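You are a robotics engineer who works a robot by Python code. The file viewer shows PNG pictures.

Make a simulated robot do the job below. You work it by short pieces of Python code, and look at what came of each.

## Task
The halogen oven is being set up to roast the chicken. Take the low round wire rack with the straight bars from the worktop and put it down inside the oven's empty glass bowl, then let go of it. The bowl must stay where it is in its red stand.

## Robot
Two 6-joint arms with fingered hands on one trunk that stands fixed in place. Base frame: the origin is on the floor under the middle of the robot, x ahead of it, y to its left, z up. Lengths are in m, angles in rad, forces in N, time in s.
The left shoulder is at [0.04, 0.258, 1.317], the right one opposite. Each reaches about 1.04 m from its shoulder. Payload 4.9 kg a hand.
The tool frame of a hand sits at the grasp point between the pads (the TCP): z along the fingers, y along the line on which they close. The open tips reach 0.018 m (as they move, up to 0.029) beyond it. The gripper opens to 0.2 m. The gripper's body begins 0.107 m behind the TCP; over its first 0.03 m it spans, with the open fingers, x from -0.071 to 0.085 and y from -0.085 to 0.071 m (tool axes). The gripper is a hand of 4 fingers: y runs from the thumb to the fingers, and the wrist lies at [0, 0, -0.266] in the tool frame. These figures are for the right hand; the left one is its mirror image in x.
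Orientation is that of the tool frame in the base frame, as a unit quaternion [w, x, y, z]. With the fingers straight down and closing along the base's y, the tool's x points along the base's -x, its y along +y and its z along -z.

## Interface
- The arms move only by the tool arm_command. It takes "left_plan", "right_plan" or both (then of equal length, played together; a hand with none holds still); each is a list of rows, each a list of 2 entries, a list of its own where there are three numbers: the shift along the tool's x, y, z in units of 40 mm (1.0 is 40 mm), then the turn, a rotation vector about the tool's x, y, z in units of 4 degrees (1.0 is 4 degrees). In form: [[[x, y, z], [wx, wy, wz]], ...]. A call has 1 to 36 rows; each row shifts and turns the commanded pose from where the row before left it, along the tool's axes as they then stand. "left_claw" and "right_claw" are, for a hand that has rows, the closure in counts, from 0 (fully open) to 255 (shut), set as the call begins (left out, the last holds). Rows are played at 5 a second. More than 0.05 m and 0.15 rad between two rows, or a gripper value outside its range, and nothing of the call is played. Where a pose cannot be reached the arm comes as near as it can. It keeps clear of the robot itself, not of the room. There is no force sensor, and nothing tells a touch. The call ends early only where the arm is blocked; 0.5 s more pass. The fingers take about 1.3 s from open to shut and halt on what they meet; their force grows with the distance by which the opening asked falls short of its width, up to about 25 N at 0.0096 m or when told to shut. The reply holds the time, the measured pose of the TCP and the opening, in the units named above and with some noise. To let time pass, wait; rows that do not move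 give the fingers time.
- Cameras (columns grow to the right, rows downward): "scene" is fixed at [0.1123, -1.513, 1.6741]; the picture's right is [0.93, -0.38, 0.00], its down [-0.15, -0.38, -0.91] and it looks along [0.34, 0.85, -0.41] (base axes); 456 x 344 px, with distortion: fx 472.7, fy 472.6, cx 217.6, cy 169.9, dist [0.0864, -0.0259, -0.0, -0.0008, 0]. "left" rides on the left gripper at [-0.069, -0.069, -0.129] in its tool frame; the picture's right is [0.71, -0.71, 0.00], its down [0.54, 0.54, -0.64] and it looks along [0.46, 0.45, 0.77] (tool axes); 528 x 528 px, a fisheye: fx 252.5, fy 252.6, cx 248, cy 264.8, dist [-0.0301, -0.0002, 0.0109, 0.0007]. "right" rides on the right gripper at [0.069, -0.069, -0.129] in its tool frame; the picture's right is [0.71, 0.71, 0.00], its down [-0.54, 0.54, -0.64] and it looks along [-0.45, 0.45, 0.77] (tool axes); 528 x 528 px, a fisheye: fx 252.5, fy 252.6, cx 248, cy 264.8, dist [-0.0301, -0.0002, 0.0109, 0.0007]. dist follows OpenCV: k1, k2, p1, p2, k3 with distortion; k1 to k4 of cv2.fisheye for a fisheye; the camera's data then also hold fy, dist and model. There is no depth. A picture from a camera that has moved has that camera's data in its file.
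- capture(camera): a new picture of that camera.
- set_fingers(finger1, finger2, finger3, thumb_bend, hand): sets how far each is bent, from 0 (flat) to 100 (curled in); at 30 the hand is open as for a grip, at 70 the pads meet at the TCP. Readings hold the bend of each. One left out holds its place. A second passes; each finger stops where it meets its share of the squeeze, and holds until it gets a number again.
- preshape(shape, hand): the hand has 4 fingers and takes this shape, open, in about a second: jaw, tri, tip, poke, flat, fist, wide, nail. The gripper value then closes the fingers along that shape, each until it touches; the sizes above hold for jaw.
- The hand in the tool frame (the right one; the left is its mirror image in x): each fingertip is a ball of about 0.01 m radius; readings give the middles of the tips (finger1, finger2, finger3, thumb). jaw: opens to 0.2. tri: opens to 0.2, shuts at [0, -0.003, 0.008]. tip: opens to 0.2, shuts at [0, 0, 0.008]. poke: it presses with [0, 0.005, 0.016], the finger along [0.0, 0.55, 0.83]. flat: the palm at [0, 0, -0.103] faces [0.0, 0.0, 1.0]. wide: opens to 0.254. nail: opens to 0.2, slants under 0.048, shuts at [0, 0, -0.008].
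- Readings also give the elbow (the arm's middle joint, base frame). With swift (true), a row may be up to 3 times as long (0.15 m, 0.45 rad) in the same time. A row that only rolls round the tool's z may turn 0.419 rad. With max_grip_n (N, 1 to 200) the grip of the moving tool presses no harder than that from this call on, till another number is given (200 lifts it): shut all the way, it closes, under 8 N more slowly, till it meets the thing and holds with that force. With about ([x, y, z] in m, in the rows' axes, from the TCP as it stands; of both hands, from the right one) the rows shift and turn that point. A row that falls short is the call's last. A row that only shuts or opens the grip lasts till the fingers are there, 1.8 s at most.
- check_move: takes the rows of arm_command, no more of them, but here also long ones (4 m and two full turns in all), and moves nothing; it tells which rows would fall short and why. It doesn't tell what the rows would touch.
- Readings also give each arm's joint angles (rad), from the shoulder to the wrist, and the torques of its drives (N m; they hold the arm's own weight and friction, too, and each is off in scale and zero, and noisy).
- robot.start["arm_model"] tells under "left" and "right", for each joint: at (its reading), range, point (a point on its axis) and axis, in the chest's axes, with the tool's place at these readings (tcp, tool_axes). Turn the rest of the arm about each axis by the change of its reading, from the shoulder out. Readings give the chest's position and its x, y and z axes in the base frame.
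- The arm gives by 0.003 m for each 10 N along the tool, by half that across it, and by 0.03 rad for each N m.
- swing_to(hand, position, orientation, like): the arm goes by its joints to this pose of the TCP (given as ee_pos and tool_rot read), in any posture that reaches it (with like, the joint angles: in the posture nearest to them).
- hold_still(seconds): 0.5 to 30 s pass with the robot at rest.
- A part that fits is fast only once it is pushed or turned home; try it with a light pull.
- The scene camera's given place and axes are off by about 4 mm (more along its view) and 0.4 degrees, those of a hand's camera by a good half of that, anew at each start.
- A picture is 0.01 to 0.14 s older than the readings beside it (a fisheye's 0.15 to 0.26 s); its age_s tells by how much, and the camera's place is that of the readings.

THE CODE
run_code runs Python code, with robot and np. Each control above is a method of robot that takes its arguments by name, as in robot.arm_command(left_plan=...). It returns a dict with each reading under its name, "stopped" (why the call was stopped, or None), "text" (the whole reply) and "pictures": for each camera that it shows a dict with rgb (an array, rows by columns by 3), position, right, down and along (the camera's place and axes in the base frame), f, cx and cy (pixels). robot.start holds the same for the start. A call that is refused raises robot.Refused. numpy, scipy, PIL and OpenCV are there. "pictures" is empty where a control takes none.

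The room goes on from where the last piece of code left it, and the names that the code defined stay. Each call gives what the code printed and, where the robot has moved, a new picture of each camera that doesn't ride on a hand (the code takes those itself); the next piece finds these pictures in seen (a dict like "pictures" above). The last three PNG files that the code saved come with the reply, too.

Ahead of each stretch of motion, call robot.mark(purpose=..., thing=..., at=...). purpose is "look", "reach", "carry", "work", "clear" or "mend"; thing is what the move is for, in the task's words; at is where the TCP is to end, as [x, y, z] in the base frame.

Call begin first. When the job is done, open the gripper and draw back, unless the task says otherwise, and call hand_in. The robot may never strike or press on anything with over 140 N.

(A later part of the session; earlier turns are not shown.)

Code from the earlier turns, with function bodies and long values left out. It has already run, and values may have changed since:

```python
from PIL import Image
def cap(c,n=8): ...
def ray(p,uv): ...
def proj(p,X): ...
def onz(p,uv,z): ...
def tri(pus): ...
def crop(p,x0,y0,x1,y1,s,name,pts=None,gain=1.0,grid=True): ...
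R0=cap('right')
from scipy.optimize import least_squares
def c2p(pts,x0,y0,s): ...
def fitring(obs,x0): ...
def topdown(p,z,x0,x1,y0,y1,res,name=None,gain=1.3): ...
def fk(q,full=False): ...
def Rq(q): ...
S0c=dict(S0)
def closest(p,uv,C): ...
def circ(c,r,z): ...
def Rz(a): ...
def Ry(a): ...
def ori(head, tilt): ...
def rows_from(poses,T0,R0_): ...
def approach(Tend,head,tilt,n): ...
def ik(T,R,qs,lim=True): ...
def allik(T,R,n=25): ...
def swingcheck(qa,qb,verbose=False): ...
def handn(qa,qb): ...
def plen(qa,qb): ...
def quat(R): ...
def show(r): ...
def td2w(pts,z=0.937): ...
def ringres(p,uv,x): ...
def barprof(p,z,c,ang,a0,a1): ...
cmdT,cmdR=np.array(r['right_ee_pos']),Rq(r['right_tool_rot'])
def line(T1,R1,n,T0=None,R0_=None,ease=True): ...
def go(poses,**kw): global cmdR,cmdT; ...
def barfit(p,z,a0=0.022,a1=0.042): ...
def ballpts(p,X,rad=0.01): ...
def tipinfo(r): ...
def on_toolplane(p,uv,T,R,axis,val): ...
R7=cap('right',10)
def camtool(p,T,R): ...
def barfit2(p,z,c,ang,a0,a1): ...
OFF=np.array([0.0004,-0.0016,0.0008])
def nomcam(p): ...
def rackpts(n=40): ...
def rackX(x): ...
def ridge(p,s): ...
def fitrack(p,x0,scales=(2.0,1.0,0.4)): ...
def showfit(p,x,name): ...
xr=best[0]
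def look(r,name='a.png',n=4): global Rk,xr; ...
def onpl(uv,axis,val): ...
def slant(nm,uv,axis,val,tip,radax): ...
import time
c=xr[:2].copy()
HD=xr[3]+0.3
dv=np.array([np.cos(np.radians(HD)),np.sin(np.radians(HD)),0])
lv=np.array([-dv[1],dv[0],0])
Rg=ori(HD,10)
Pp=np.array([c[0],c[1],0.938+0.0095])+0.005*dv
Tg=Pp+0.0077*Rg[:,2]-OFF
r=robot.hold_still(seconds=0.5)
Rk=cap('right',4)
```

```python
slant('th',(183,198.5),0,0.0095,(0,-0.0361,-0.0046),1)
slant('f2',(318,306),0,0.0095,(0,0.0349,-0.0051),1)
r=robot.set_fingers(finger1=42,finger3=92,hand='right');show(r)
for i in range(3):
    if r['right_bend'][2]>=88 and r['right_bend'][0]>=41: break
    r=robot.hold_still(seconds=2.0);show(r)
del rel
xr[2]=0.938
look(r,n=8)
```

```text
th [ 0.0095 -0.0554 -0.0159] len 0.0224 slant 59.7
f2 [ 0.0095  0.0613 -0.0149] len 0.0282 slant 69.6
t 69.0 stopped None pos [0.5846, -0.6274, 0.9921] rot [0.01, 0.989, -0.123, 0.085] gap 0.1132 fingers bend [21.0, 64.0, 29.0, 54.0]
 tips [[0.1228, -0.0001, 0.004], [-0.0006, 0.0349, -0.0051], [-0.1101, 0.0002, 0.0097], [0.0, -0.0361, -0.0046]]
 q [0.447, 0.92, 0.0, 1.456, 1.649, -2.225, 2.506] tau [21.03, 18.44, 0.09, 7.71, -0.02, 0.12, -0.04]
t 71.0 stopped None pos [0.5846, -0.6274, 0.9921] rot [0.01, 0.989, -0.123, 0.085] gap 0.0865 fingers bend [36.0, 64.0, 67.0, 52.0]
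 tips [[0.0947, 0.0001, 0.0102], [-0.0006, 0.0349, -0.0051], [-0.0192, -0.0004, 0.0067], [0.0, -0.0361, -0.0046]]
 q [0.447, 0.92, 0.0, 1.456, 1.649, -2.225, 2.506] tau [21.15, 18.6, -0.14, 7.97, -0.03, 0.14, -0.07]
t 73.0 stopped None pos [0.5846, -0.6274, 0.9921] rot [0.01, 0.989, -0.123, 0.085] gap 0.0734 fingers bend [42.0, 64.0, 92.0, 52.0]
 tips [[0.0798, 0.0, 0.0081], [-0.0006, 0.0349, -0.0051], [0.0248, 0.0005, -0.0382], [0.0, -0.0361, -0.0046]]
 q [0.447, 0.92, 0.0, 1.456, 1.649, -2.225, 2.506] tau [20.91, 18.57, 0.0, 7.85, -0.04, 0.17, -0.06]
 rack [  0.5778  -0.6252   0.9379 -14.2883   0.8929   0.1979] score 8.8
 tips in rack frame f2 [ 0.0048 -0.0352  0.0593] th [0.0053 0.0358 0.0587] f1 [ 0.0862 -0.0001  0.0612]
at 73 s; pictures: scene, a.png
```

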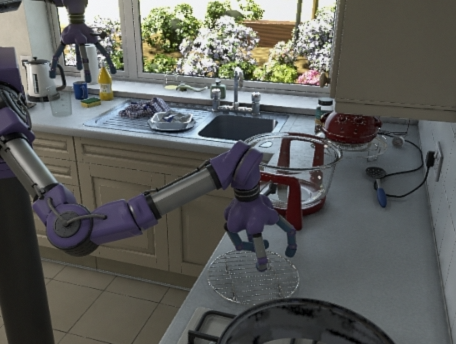

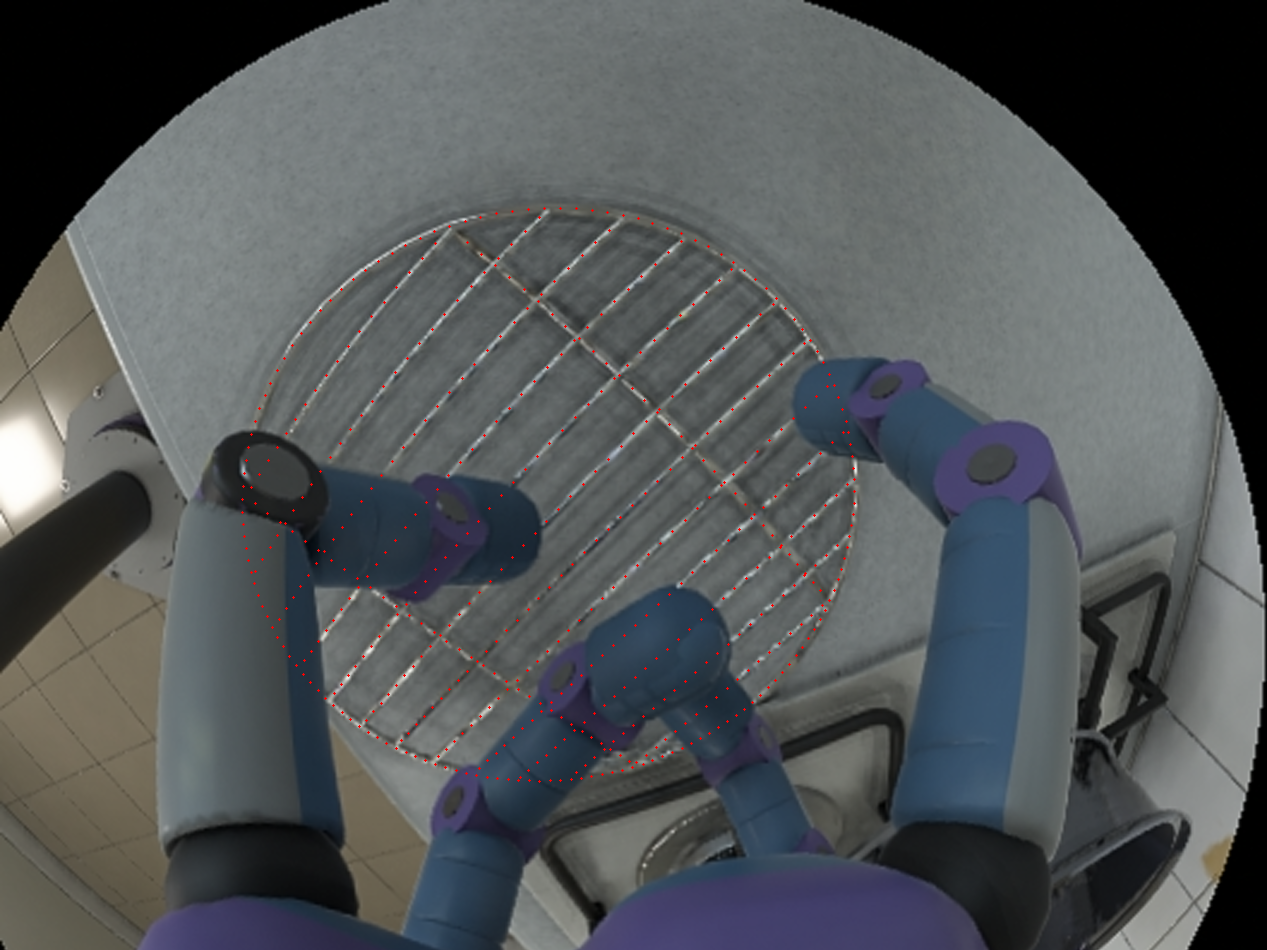

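```python
slant('th',(188,211),0,0.0095,(0,-0.0361,-0.0046),1)
r=go(line(cmdT+np.array([0,0,-0.044]),Rg,7),max_grip_n=5)
time.sleep(0.3)
look(r,n=8)
crop(Rk,150,150,350,330,6,'b.png',gain=1.5)
```

```text
th [ 0.0095 -0.0503 -0.0229] len 0.0232 slant 37.8
t 74.6 stopped None pos [0.5831, -0.6269, 0.9478] rot [0.009, 0.989, -0.122, 0.085] gap 0.0734 fingers bend [42.0, 64.0, 92.0, 52.0]
 tips [[0.0798, 0.0, 0.0081], [-0.0006, 0.0349, -0.0051], [0.0248, 0.0005, -0.0382], [0.0, -0.0361, -0.0046]]
 q [0.386, 0.894, 0.0, 1.435, 1.555, -2.103, 2.423] tau [20.27, 19.12, -0.22, 7.94, -0.09, 0.23, -0.11]
 err [ 0.0008 -0.0015 -0.0002] [ 0.21  0.15 -0.19]
 rack [  0.5763  -0.6258   0.9335 -14.0965   0.8001   0.4205] score 8.82
 tips in rack frame f2 [ 0.0052 -0.0342  0.0195] th [0.0058 0.0368 0.0188] f1 [0.0866 0.0008 0.0212]
at 75 s; pictures: scene, a.png, b.png
```

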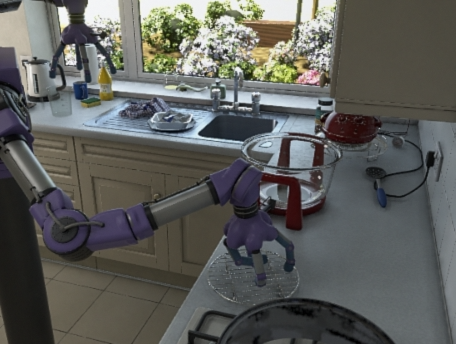

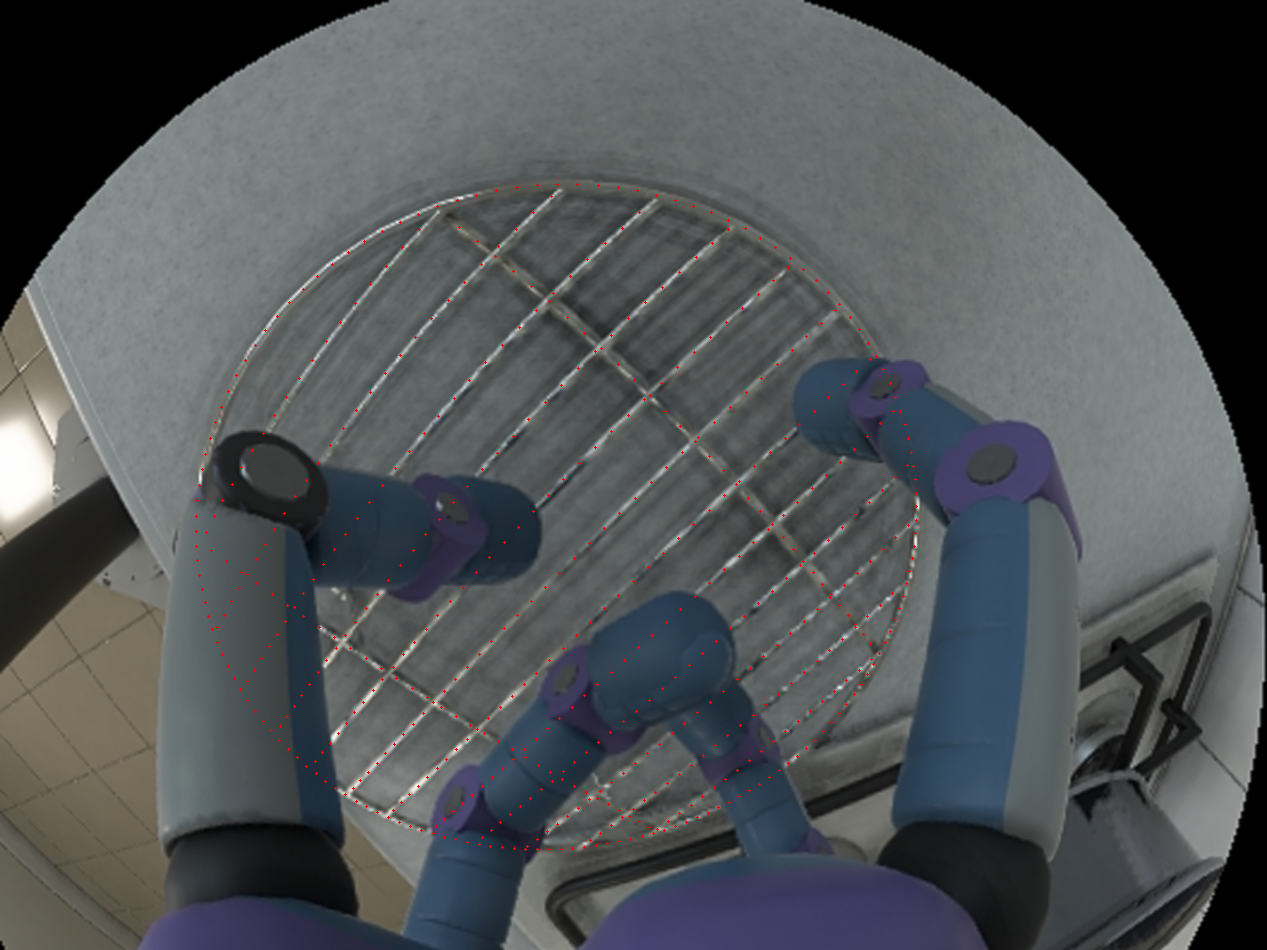

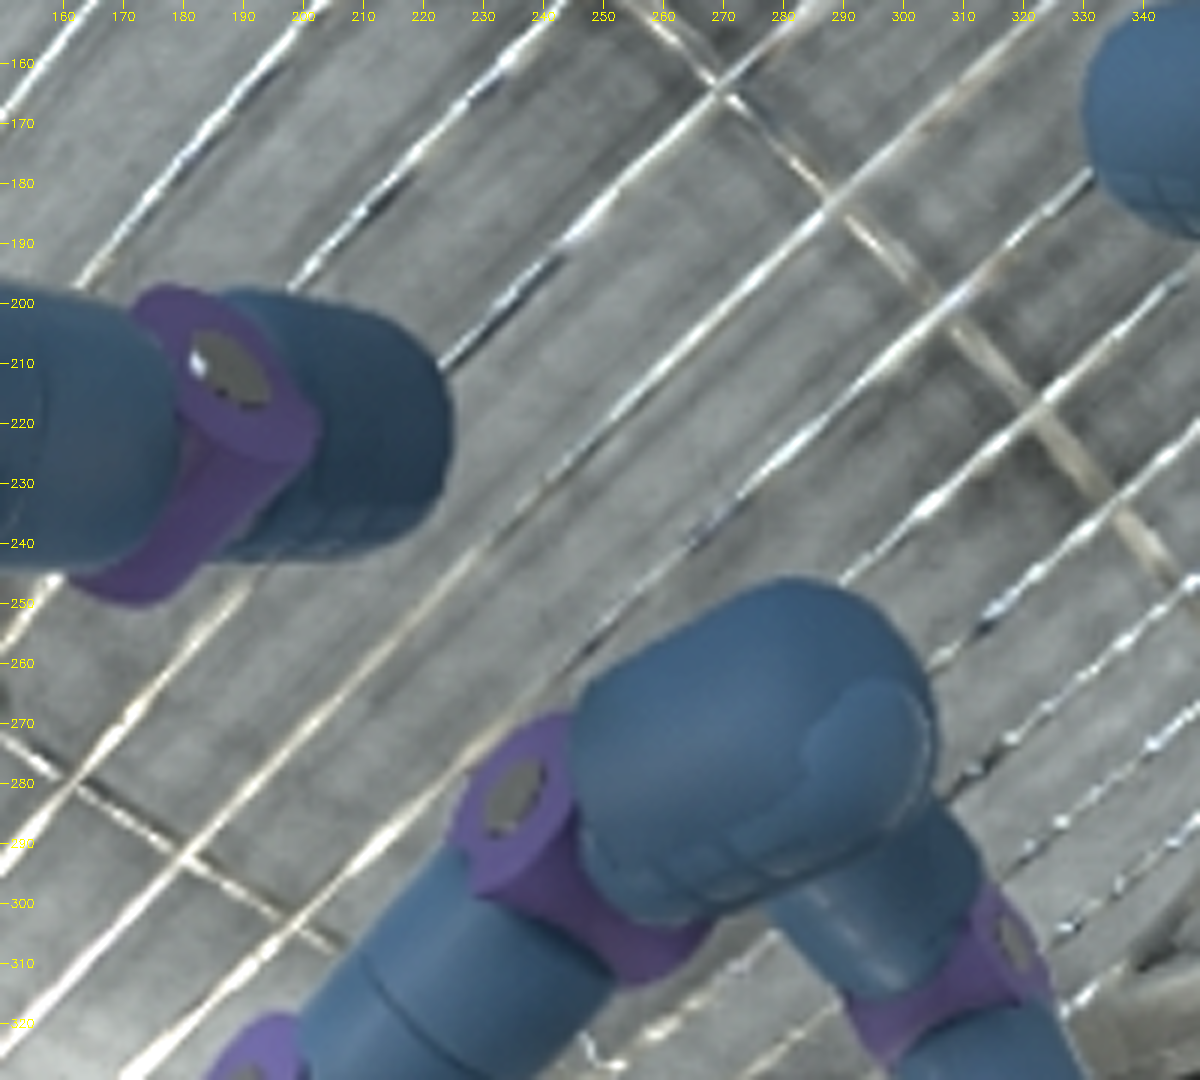

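```python
r=go(line(cmdT+np.array([0,0,-0.008])-0.0004*lv,Rg,4)+[(cmdT+np.array([0,0,-0.008])-0.0004*lv,Rg)]*2)
xr[2]=0.938;del rel
look(r,n=8)
crop(Rk,150,150,350,330,6,'b.png',gain=1.5)
```

```text
t 75.9 stopped None pos [0.5829, -0.6272, 0.9432] rot [0.011, 0.988, -0.123, 0.092] gap 0.074 fingers bend [42.0, 64.0, 92.0, 52.0]
 tips [[0.0815, -0.0003, 0.008], [-0.0006, 0.0349, -0.0051], [0.0248, 0.0005, -0.0382], [0.0, -0.0361, -0.0046]]
 q [0.365, 0.902, 0.0, 1.445, 1.539, -2.061, 2.405] tau [15.87, 17.66, -0.21, 6.04, -0.33, -0.28, -0.08]
 err [ 0.0007 -0.0014  0.0032] [-0.1  -0.63 -0.33]
 rack [  0.577   -0.6252   0.9403 -14.2401   1.1776   0.2165] score 8.0
 tips in rack frame f2 [ 0.0046 -0.0353  0.008 ] th [0.0052 0.0357 0.0074] f1 [ 0.0876 -0.      0.0119]
at 76 s; pictures: scene, a.png, b.png
```

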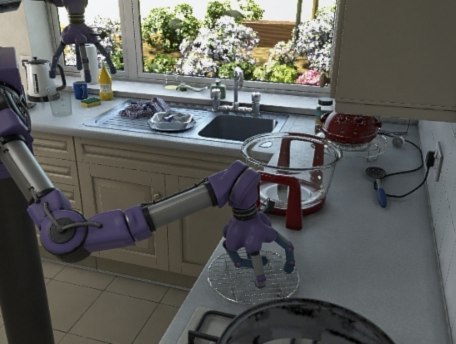

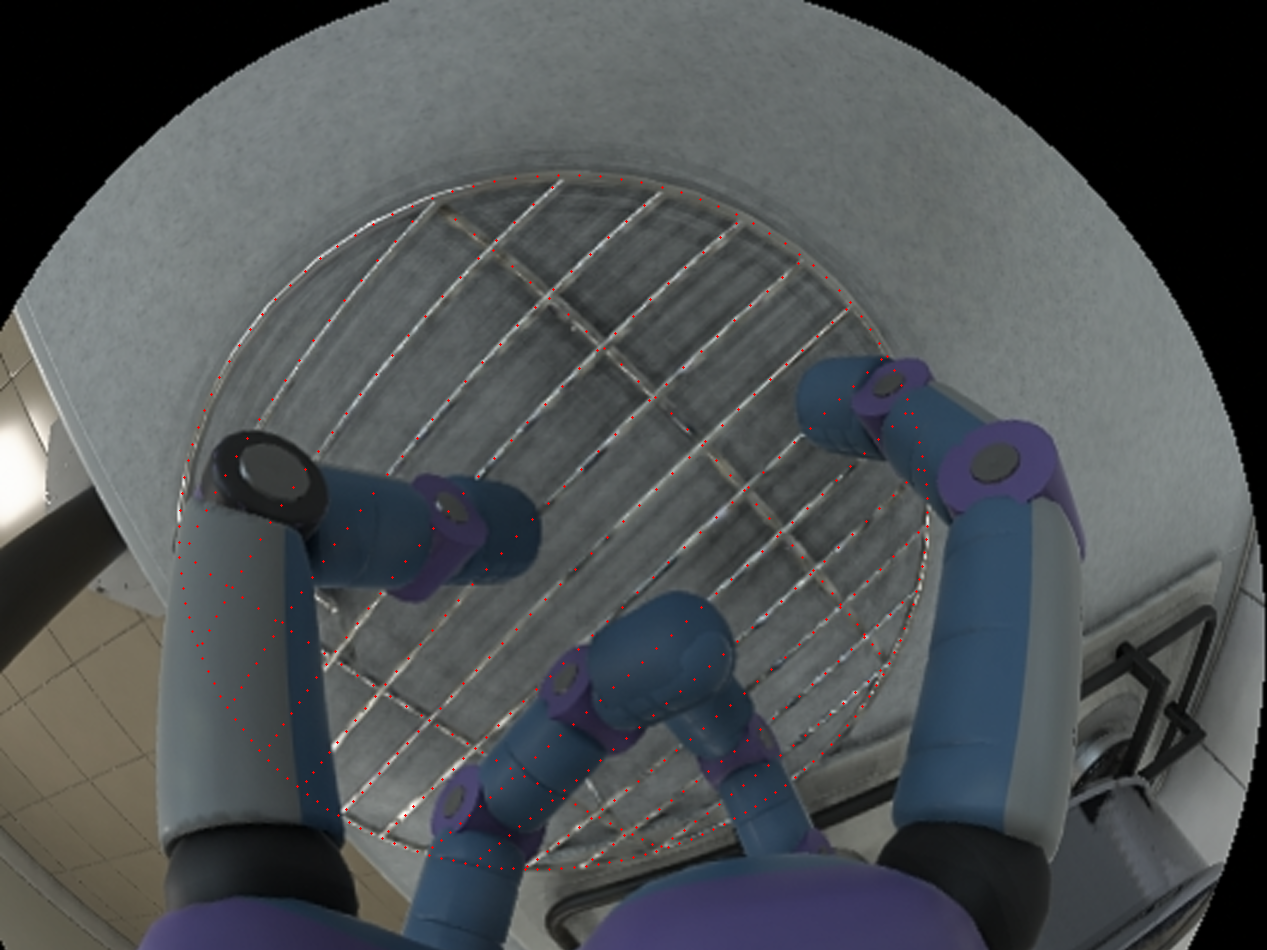

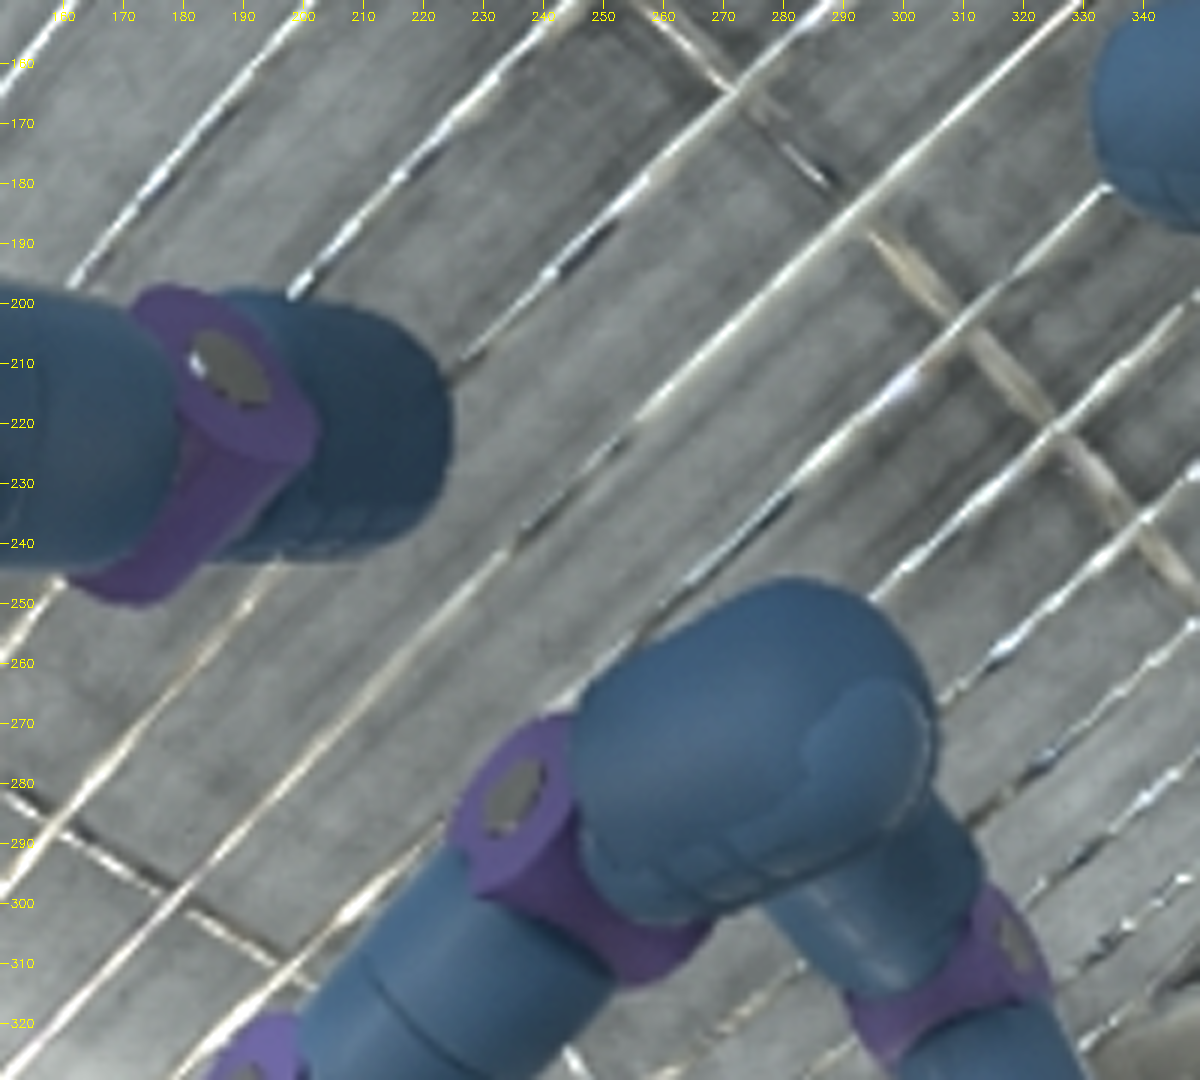

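```python
topdown(R7,0.918,0.35,0.85,-1.0,-0.45,0.0005,'a.png',gain=1.3)
panS=c2p([(660,1025),(700,975),(760,930),(830,902),(900,894),(980,903),(1060,930),(1130,975),(1180,1025)],0,0,3)
panR0=c2p([(105,168),(128,195),(147,245),(156,300),(150,350),(100,410),(75,438),(40,447),(5,435)],0,0,2)
panR7=c2p([(935,622),(975,642),(991,660),(985,695),(950,745),(900,785),(865,805)],0,0,2)
for z in [1.0,1.03,1.06,1.09,1.12]:
    X=onz(S0c,panS,z); s=least_squares(lambda x:np.hypot(X[:,0]-x[0],X[:,1]-x[1])-x[2],[.5,-.95,.13]);print(z,s.x.round(3),np.std(s.fun).round(4))
crop(R0,0,40,150,260,5,'b.png',gain=1.6)
crop(R7,200,270,528,430,4,'c.png',gain=1.6)
```

```text
1.0 [ 0.525 -0.969  0.171] 0.0029
1.03 [ 0.506 -0.993  0.164] 0.0028
1.06 [ 0.488 -1.017  0.156] 0.0027
1.09 [ 0.47  -1.041  0.148] 0.0025
1.12 [ 0.451 -1.066  0.141] 0.0024
at 76 s; pictures: a.png, b.png, c.png
```

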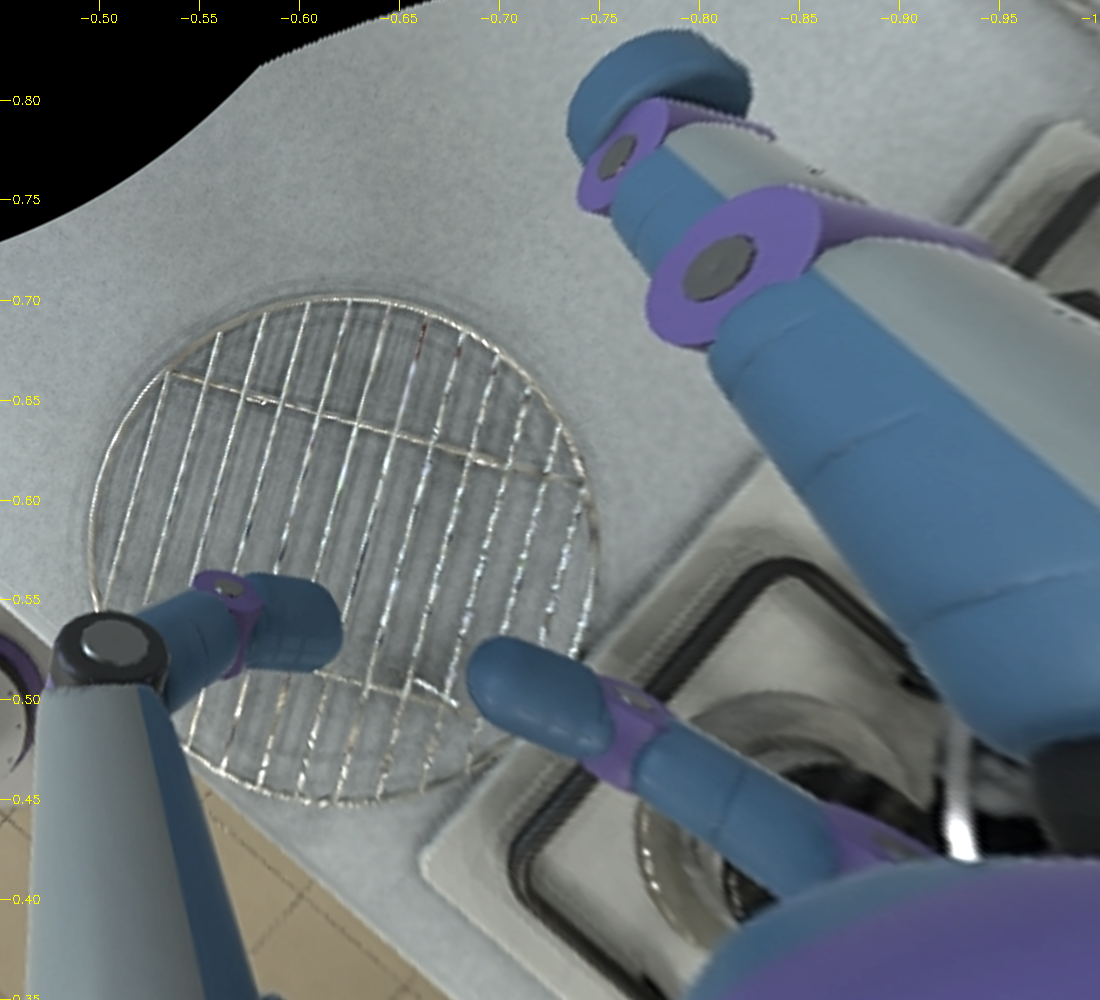

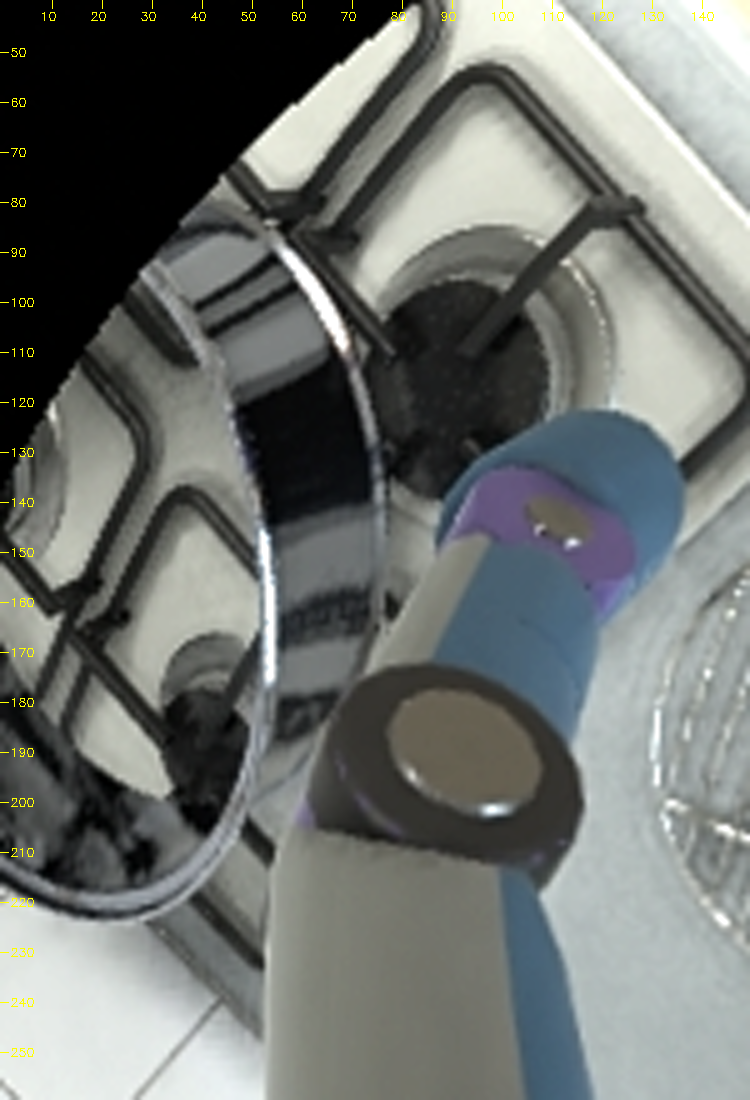

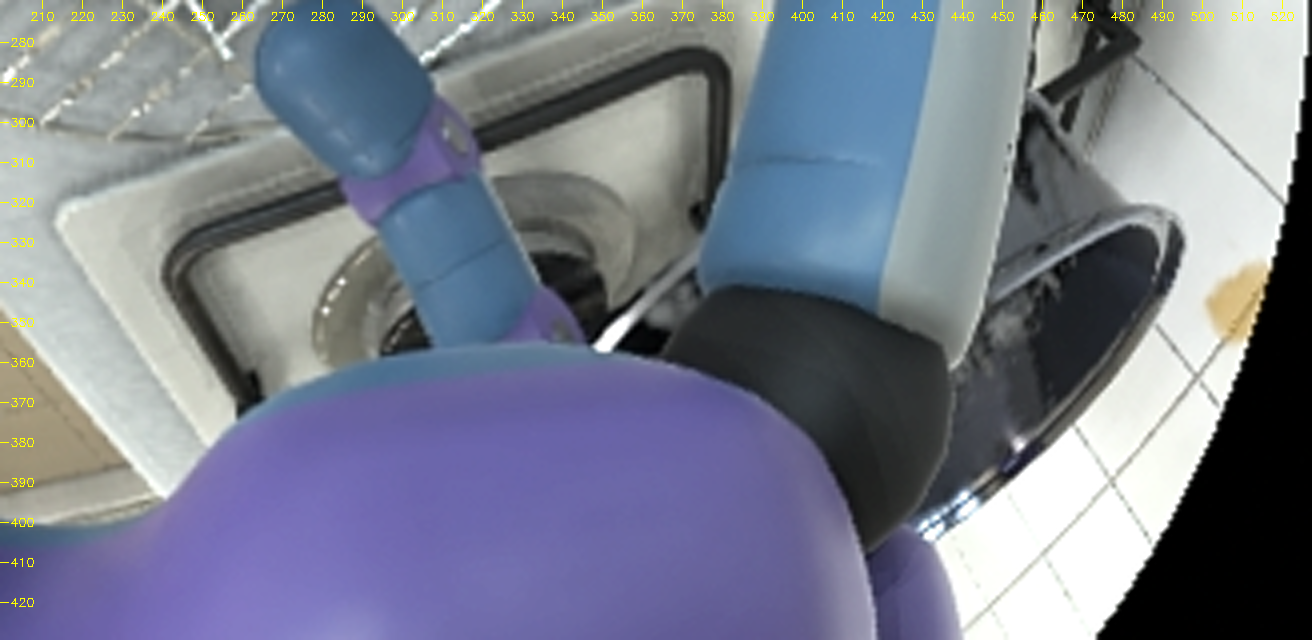

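```python
c=np.array([0.5772,-0.6253]);HD=0.0
dv=np.array([1.,0,0]);lv=np.array([0,1.,0])
GA=14;Rg=ori(HD,GA)
Pp=np.array([c[0],c[1],0.9335])+0.039*dv
Tg=Pp+0.008*Rg[:,2]-OFF;print(Tg)
q=np.array(r['right_joint angles'])
for T,h,t in [(Tg+[0,0,0.08],0,14),(Tg,0,14),([0.63,-0.615,1.02],0,16),([0.68,-0.58,1.11],0,21),([0.74,-0.51,1.17],0,26),([0.82,-0.39,1.18],0,28),([0.92,-0.254,1.175],0,30),([0.92,-0.254,0.99],0,30)]:
    q,e=ik(np.array(T),ori(h,t),q);print(np.round(T,3),q.round(2),round(e,4))
robot.mark(purpose='mend',thing='low round wire rack',at=[float(v) for v in Tg])
P1=cmdT+np.array([0,0,0.02])
ps=line(P1,cmdR,2,ease=False)+line(np.r_[Tg[:2],1.005],Rg,6,T0=P1)
print(robot.check_move(right_plan=rows_from(ps,cmdT,cmdR))['text'])
r=go(ps,max_grip_n=200)
r=robot.preshape(shape='wide',hand='right');show(r)
r=go([(cmdT,cmdR)],right_claw=20)
r=robot.hold_still(seconds=0.5);show(r)
Rk=cap('right',6);Image.fromarray(Rk['rgb']).resize((1056,1056),Image.BICUBIC).save('a.png')
S8=cap('scene',10);S8['cx']-=1.2
crop(S8,180,170,330,310,8,'c.png',gain=1.8)
```

```text
[ 0.61773538 -0.6237      0.92493763]
[ 0.618 -0.624  1.005] [ 0.52  0.88  0.    1.4   1.6  -2.15  2.19] 0.0
[ 0.618 -0.624  0.925] [ 0.42  0.84  0.    1.35  1.45 -1.95  2.04] 0.0
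[ 0.63  -0.615  1.02 ] [ 0.54  0.87  0.    1.42  1.59 -2.15  2.2 ] 0.0
[ 0.68 -0.58  1.11] [ 0.77  0.74  0.    1.4   1.57 -2.34  2.31] 0.0
[ 0.74 -0.51  1.17] [ 0.95  0.54  0.    1.36  1.41 -2.4   2.37] 0.0
[ 0.82 -0.39  1.18] [ 1.09  0.24  0.    1.19  1.02 -2.27  2.3 ] 0.0
[ 0.92  -0.254  1.175] [ 1.35 -0.01  0.    0.65  0.55 -1.79  2.13] 0.0
[ 0.92  -0.254  0.99 ] [ 1.11 -0.01  0.    0.64  0.41 -1.46  2.  ] 0.0
every row is in reach
right fingertips at the last pose, as now bent (base frame): [[0.699, -0.626, 1.016], [0.617, -0.661, 1.009], [0.633, -0.626, 1.047], [0.618, -0.59, 1.009]]
t 77.9 stopped None pos [0.6184, -0.6242, 1.0036] rot [-0.001, 0.993, 0.0, 0.12] gap 0.0731 fingers bend [42.0, 64.0, 92.0, 52.0]
 tips [[0.0804, -0.0001, 0.008], [-0.0006, 0.0349, -0.0051], [0.0248, 0.0005, -0.0382], [0.0, -0.0361, -0.0046]]
 q [0.524, 0.878, 0.0, 1.388, 1.597, -2.155, 2.178] tau [23.02, 17.22, -0.04, 8.18, 0.08, 0.33, -0.08]
 err [ 0.0007 -0.0005 -0.0014] [0.11 0.22 0.01]
t 78.8 stopped None pos [0.6185, -0.624, 1.0038] rot [0.0, 0.993, -0.001, 0.121] gap 0.2109 wide bend [12.0, 12.0, 17.0, 33.0]
 tips [[0.1363, -0.0001, -0.0075], [0.0005, 0.1361, -0.0074], [-0.1286, 0.0, -0.003], [-0.0001, -0.1286, -0.0037]]
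 q [0.524, 0.878, 0.0, 1.389, 1.597, -2.154, 2.178] tau [22.84, 17.31, 0.13, 8.24, 0.13, 0.26, -0.06]
t 79.6 stopped None pos [0.6186, -0.624, 1.0038] rot [0.0, 0.993, -0.001, 0.121] gap 0.234 wide bend [19.0, 19.0, 19.0, 0.0]
 tips [[0.1274, -0.0006, -0.0031], [-0.0005, 0.1271, -0.0028], [-0.1271, -0.0002, -0.0039], [0.0, -0.1269, -0.0024]]
 q [0.524, 0.878, 0.0, 1.389, 1.595, -2.154, 2.178] tau [22.47, 17.39, -0.03, 8.71, 0.09, 0.29, -0.05]
 err [ 0.0009 -0.0003 -0.0012] [ 0.01  0.11 -0.11]
t 80.1 stopped None pos [0.6186, -0.624, 1.0038] rot [0.0, 0.993, -0.001, 0.121] gap 0.2339 wide bend [19.0, 19.0, 19.0, 0.0]
 tips [[0.1274, -0.0006, -0.0031], [-0.0005, 0.1271, -0.0028], [-0.1271, -0.0002, -0.0039], [0.0, -0.1269, -0.0024]]
 q [0.524, 0.878, 0.0, 1.389, 1.595, -2.154, 2.178] tau [22.45, 17.73, -0.19, 8.46, 0.08, 0.33, -0.05]
at 80 s; pictures: scene, a.png, c.png
```

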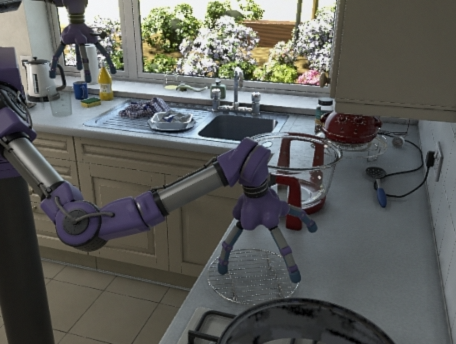

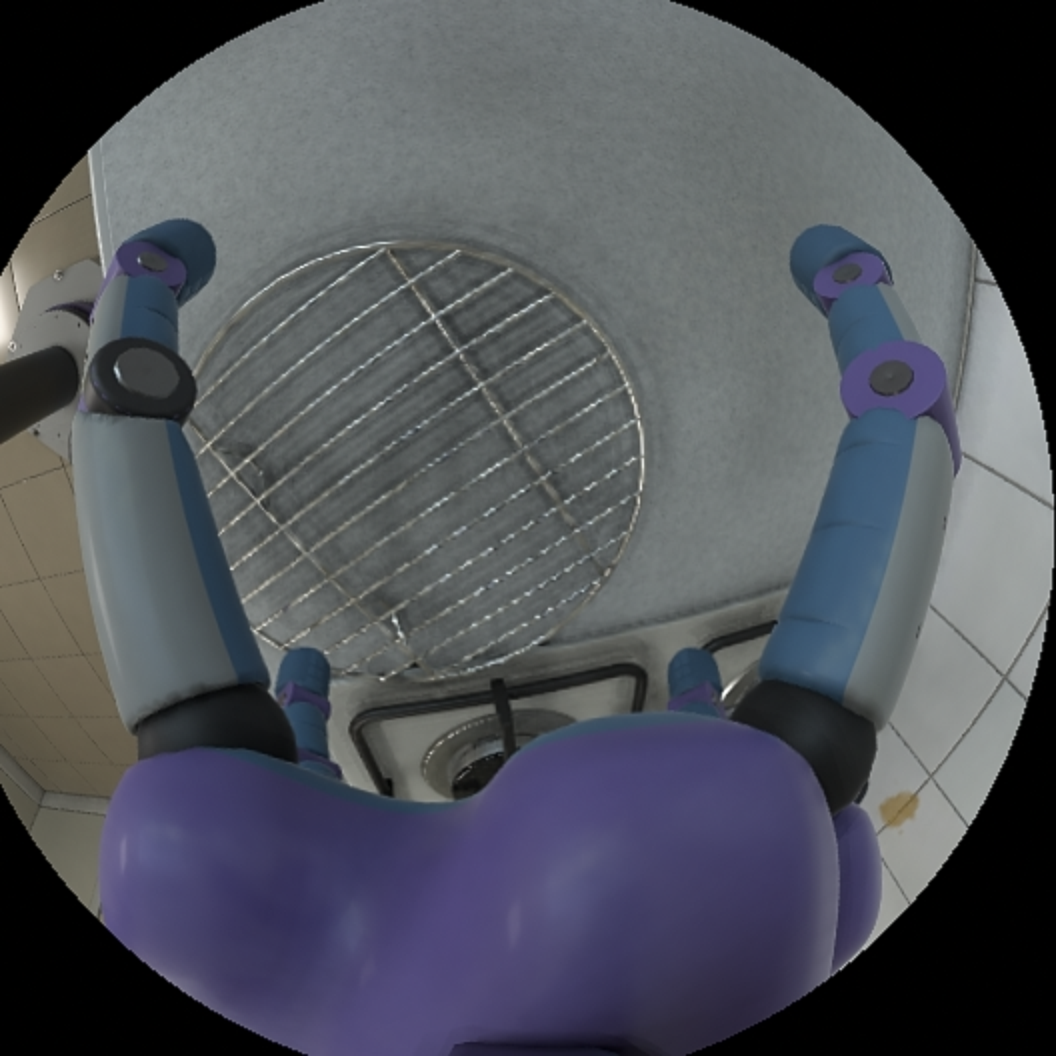

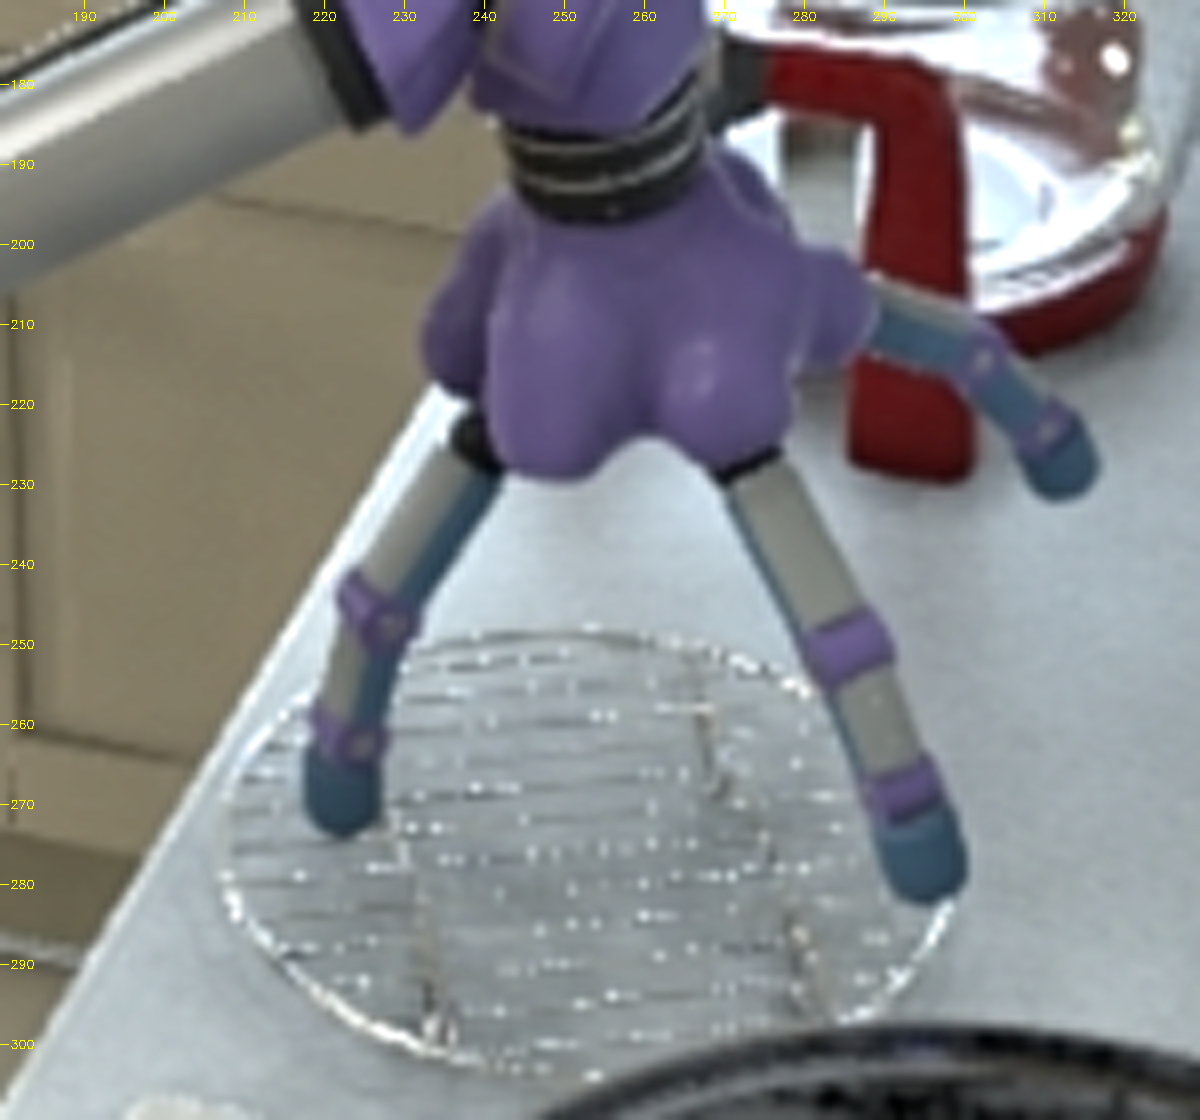

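```python
slant('th',(75.5,130.3),0,0.0095,(0,-0.1269,-0.0024),1)
slant('f1',(424,136),1,-0.0095,(0.1274,0,-0.0031),0)
print(onpl((73,187),0,0.0095),onpl((445.5,189),1,-0.0095))
r=robot.set_fingers(finger1=36,finger3=92,hand='right');show(r)
for i in range(3):
    if r['right_bend'][2]>=88 and r['right_bend'][0]>=35: break
    r=robot.hold_still(seconds=1.5);show(r)
del rel
xr=np.array([c[0],c[1],0.938,-14.2,0.5,0.4])
look(r,n=8)
```

```text
th [ 0.0095 -0.1203 -0.0271] len 0.0256 slant -15.0
f1 [ 0.1178 -0.0095 -0.0328] len 0.0312 slant -17.9
[ 0.0095 -0.0955 -0.0591] [ 0.1005 -0.0095 -0.067 ]
t 81.4 stopped None pos [0.6186, -0.624, 1.0038] rot [0.0, 0.993, -0.001, 0.121] gap 0.144 fingers bend [36.0, 19.0, 40.0, 16.0]
 tips [[0.0953, -0.0004, 0.0075], [-0.0005, 0.1271, -0.0028], [-0.0853, 0.0, 0.0098], [0.0, -0.1269, -0.0024]]
 q [0.524, 0.878, 0.0, 1.389, 1.595, -2.154, 2.178] tau [22.36, 17.67, -0.33, 8.39, 0.11, 0.29, -0.01]
t 82.9 stopped None pos [0.6186, -0.624, 1.0038] rot [0.0, 0.993, -0.001, 0.121] gap 0.1439 fingers bend [36.0, 19.0, 69.0, 33.0]
 tips [[0.0953, -0.0004, 0.0075], [-0.0005, 0.1271, -0.0028], [-0.0215, -0.0002, -0.0024], [0.0, -0.1269, -0.0024]]
 q [0.524, 0.878, 0.0, 1.389, 1.595, -2.154, 2.178] tau [22.35, 17.27, -0.33, 8.5, 0.08, 0.34, -0.01]
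t 84.4 stopped None pos [0.6186, -0.624, 1.0038] rot [0.0, 0.993, -0.001, 0.121] gap 0.144 fingers bend [36.0, 19.0, 88.0, 34.0]
 tips [[0.0953, -0.0004, 0.0075], [-0.0005, 0.1271, -0.0028], [0.0175, 0.0, -0.0307], [0.0, -0.1269, -0.0024]]
 q [0.524, 0.878, 0.0, 1.389, 1.595, -2.154, 2.178] tau [22.34, 17.74, -0.09, 8.42, 0.1, 0.36, -0.03]
 rack [  0.5777  -0.6258   0.9391 -14.15     0.8067   0.3004] score 11.31
 tips in rack frame f2 [ 0.068  -0.1115  0.0688] th [0.0069 0.1351 0.0665] f1 [0.1295 0.0355 0.082 ]
at 84 s; pictures: scene, a.png
```

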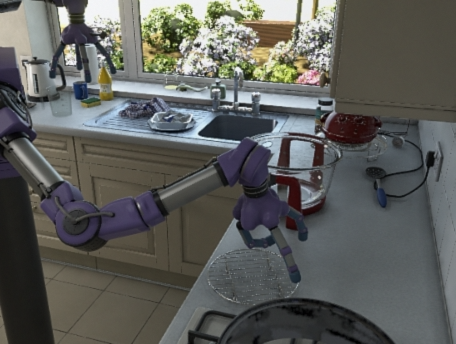

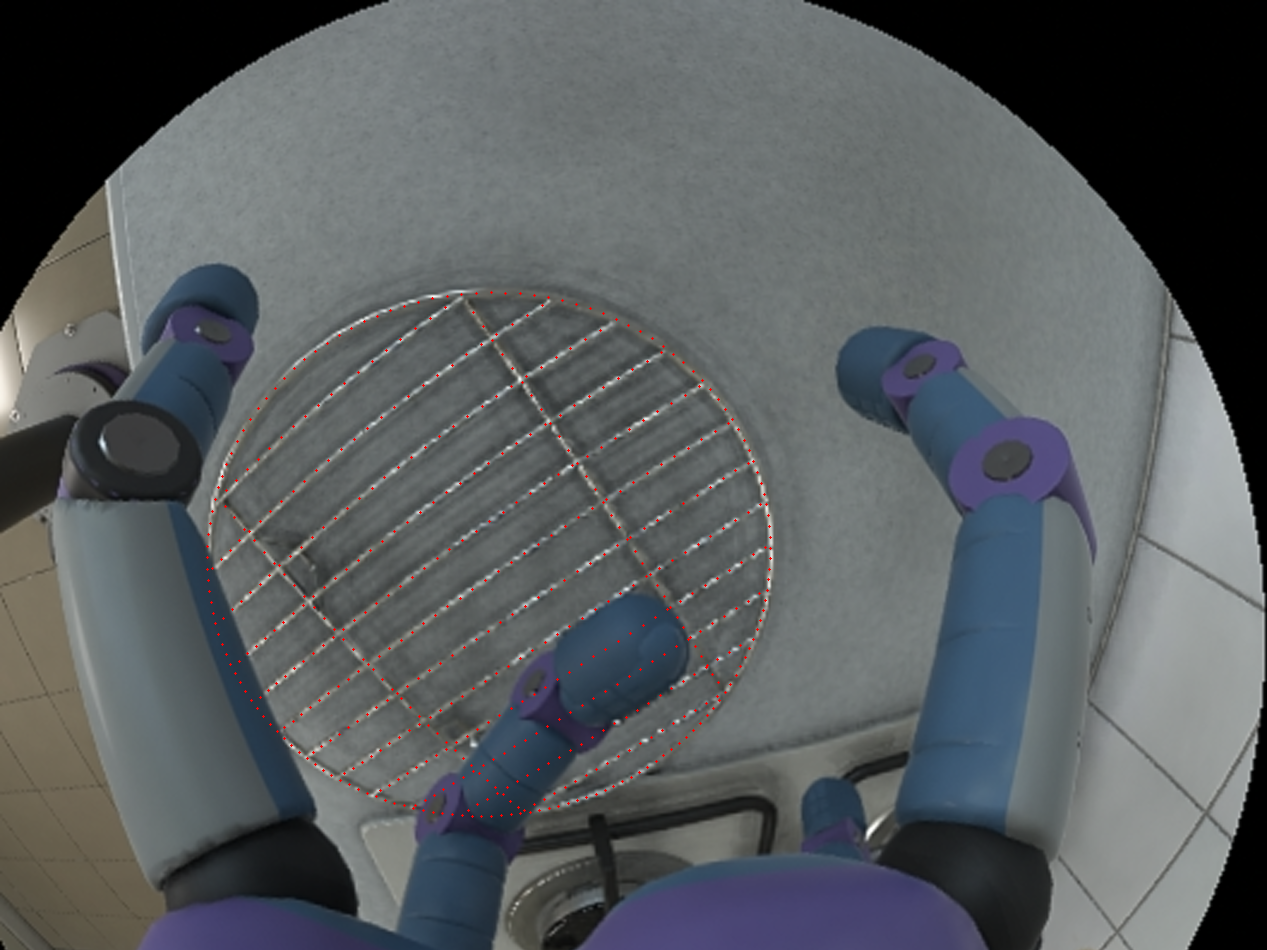

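```python
slant('th before',(87.9,137.5),0,0.0095,(0,-0.1269,-0.0024),1)
r=robot.set_fingers(finger1=40,thumb_bend=27,hand='right');show(r)
r=robot.hold_still(seconds=0.5);show(r)
look(r,n=8)
crop(Rk,40,90,170,220,7,'b.png',gain=1.5)
```

```text
th before [ 0.0095 -0.1129 -0.0254] len 0.0269 slant -31.3
t 85.3 stopped None pos [0.6186, -0.624, 1.0038] rot [0.0, 0.993, -0.001, 0.121] gap 0.1323 fingers bend [40.0, 19.0, 92.0, 30.0]
 tips [[0.0846, 0.0001, 0.0082], [-0.0005, 0.1271, -0.0028], [0.0237, 0.0003, -0.0382], [-0.0012, -0.1212, 0.0051]]
 q [0.524, 0.878, 0.0, 1.389, 1.595, -2.154, 2.178] tau [22.26, 17.77, 0.13, 8.5, 0.07, 0.31, -0.06]
t 85.8 stopped None pos [0.6186, -0.624, 1.0038] rot [0.0, 0.993, -0.001, 0.121] gap 0.1327 fingers bend [40.0, 19.0, 92.0, 30.0]
 tips [[0.0846, 0.0001, 0.0082], [-0.0005, 0.1271, -0.0028], [0.0237, 0.0003, -0.0382], [-0.0002, -0.1212, 0.0041]]
 q [0.524, 0.878, 0.0, 1.389, 1.595, -2.154, 2.178] tau [22.22, 17.82, -0.36, 8.1, 0.07, 0.3, -0.01]
 rack [  0.5777  -0.6258   0.939  -14.1961   0.8096   0.1339] score 9.8
 tips in rack frame f2 [ 0.0681 -0.1116  0.0686] th [0.0097 0.1297 0.0606] f1 [0.1197 0.0323 0.0788]
at 86 s; pictures: scene, a.png, b.png
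```

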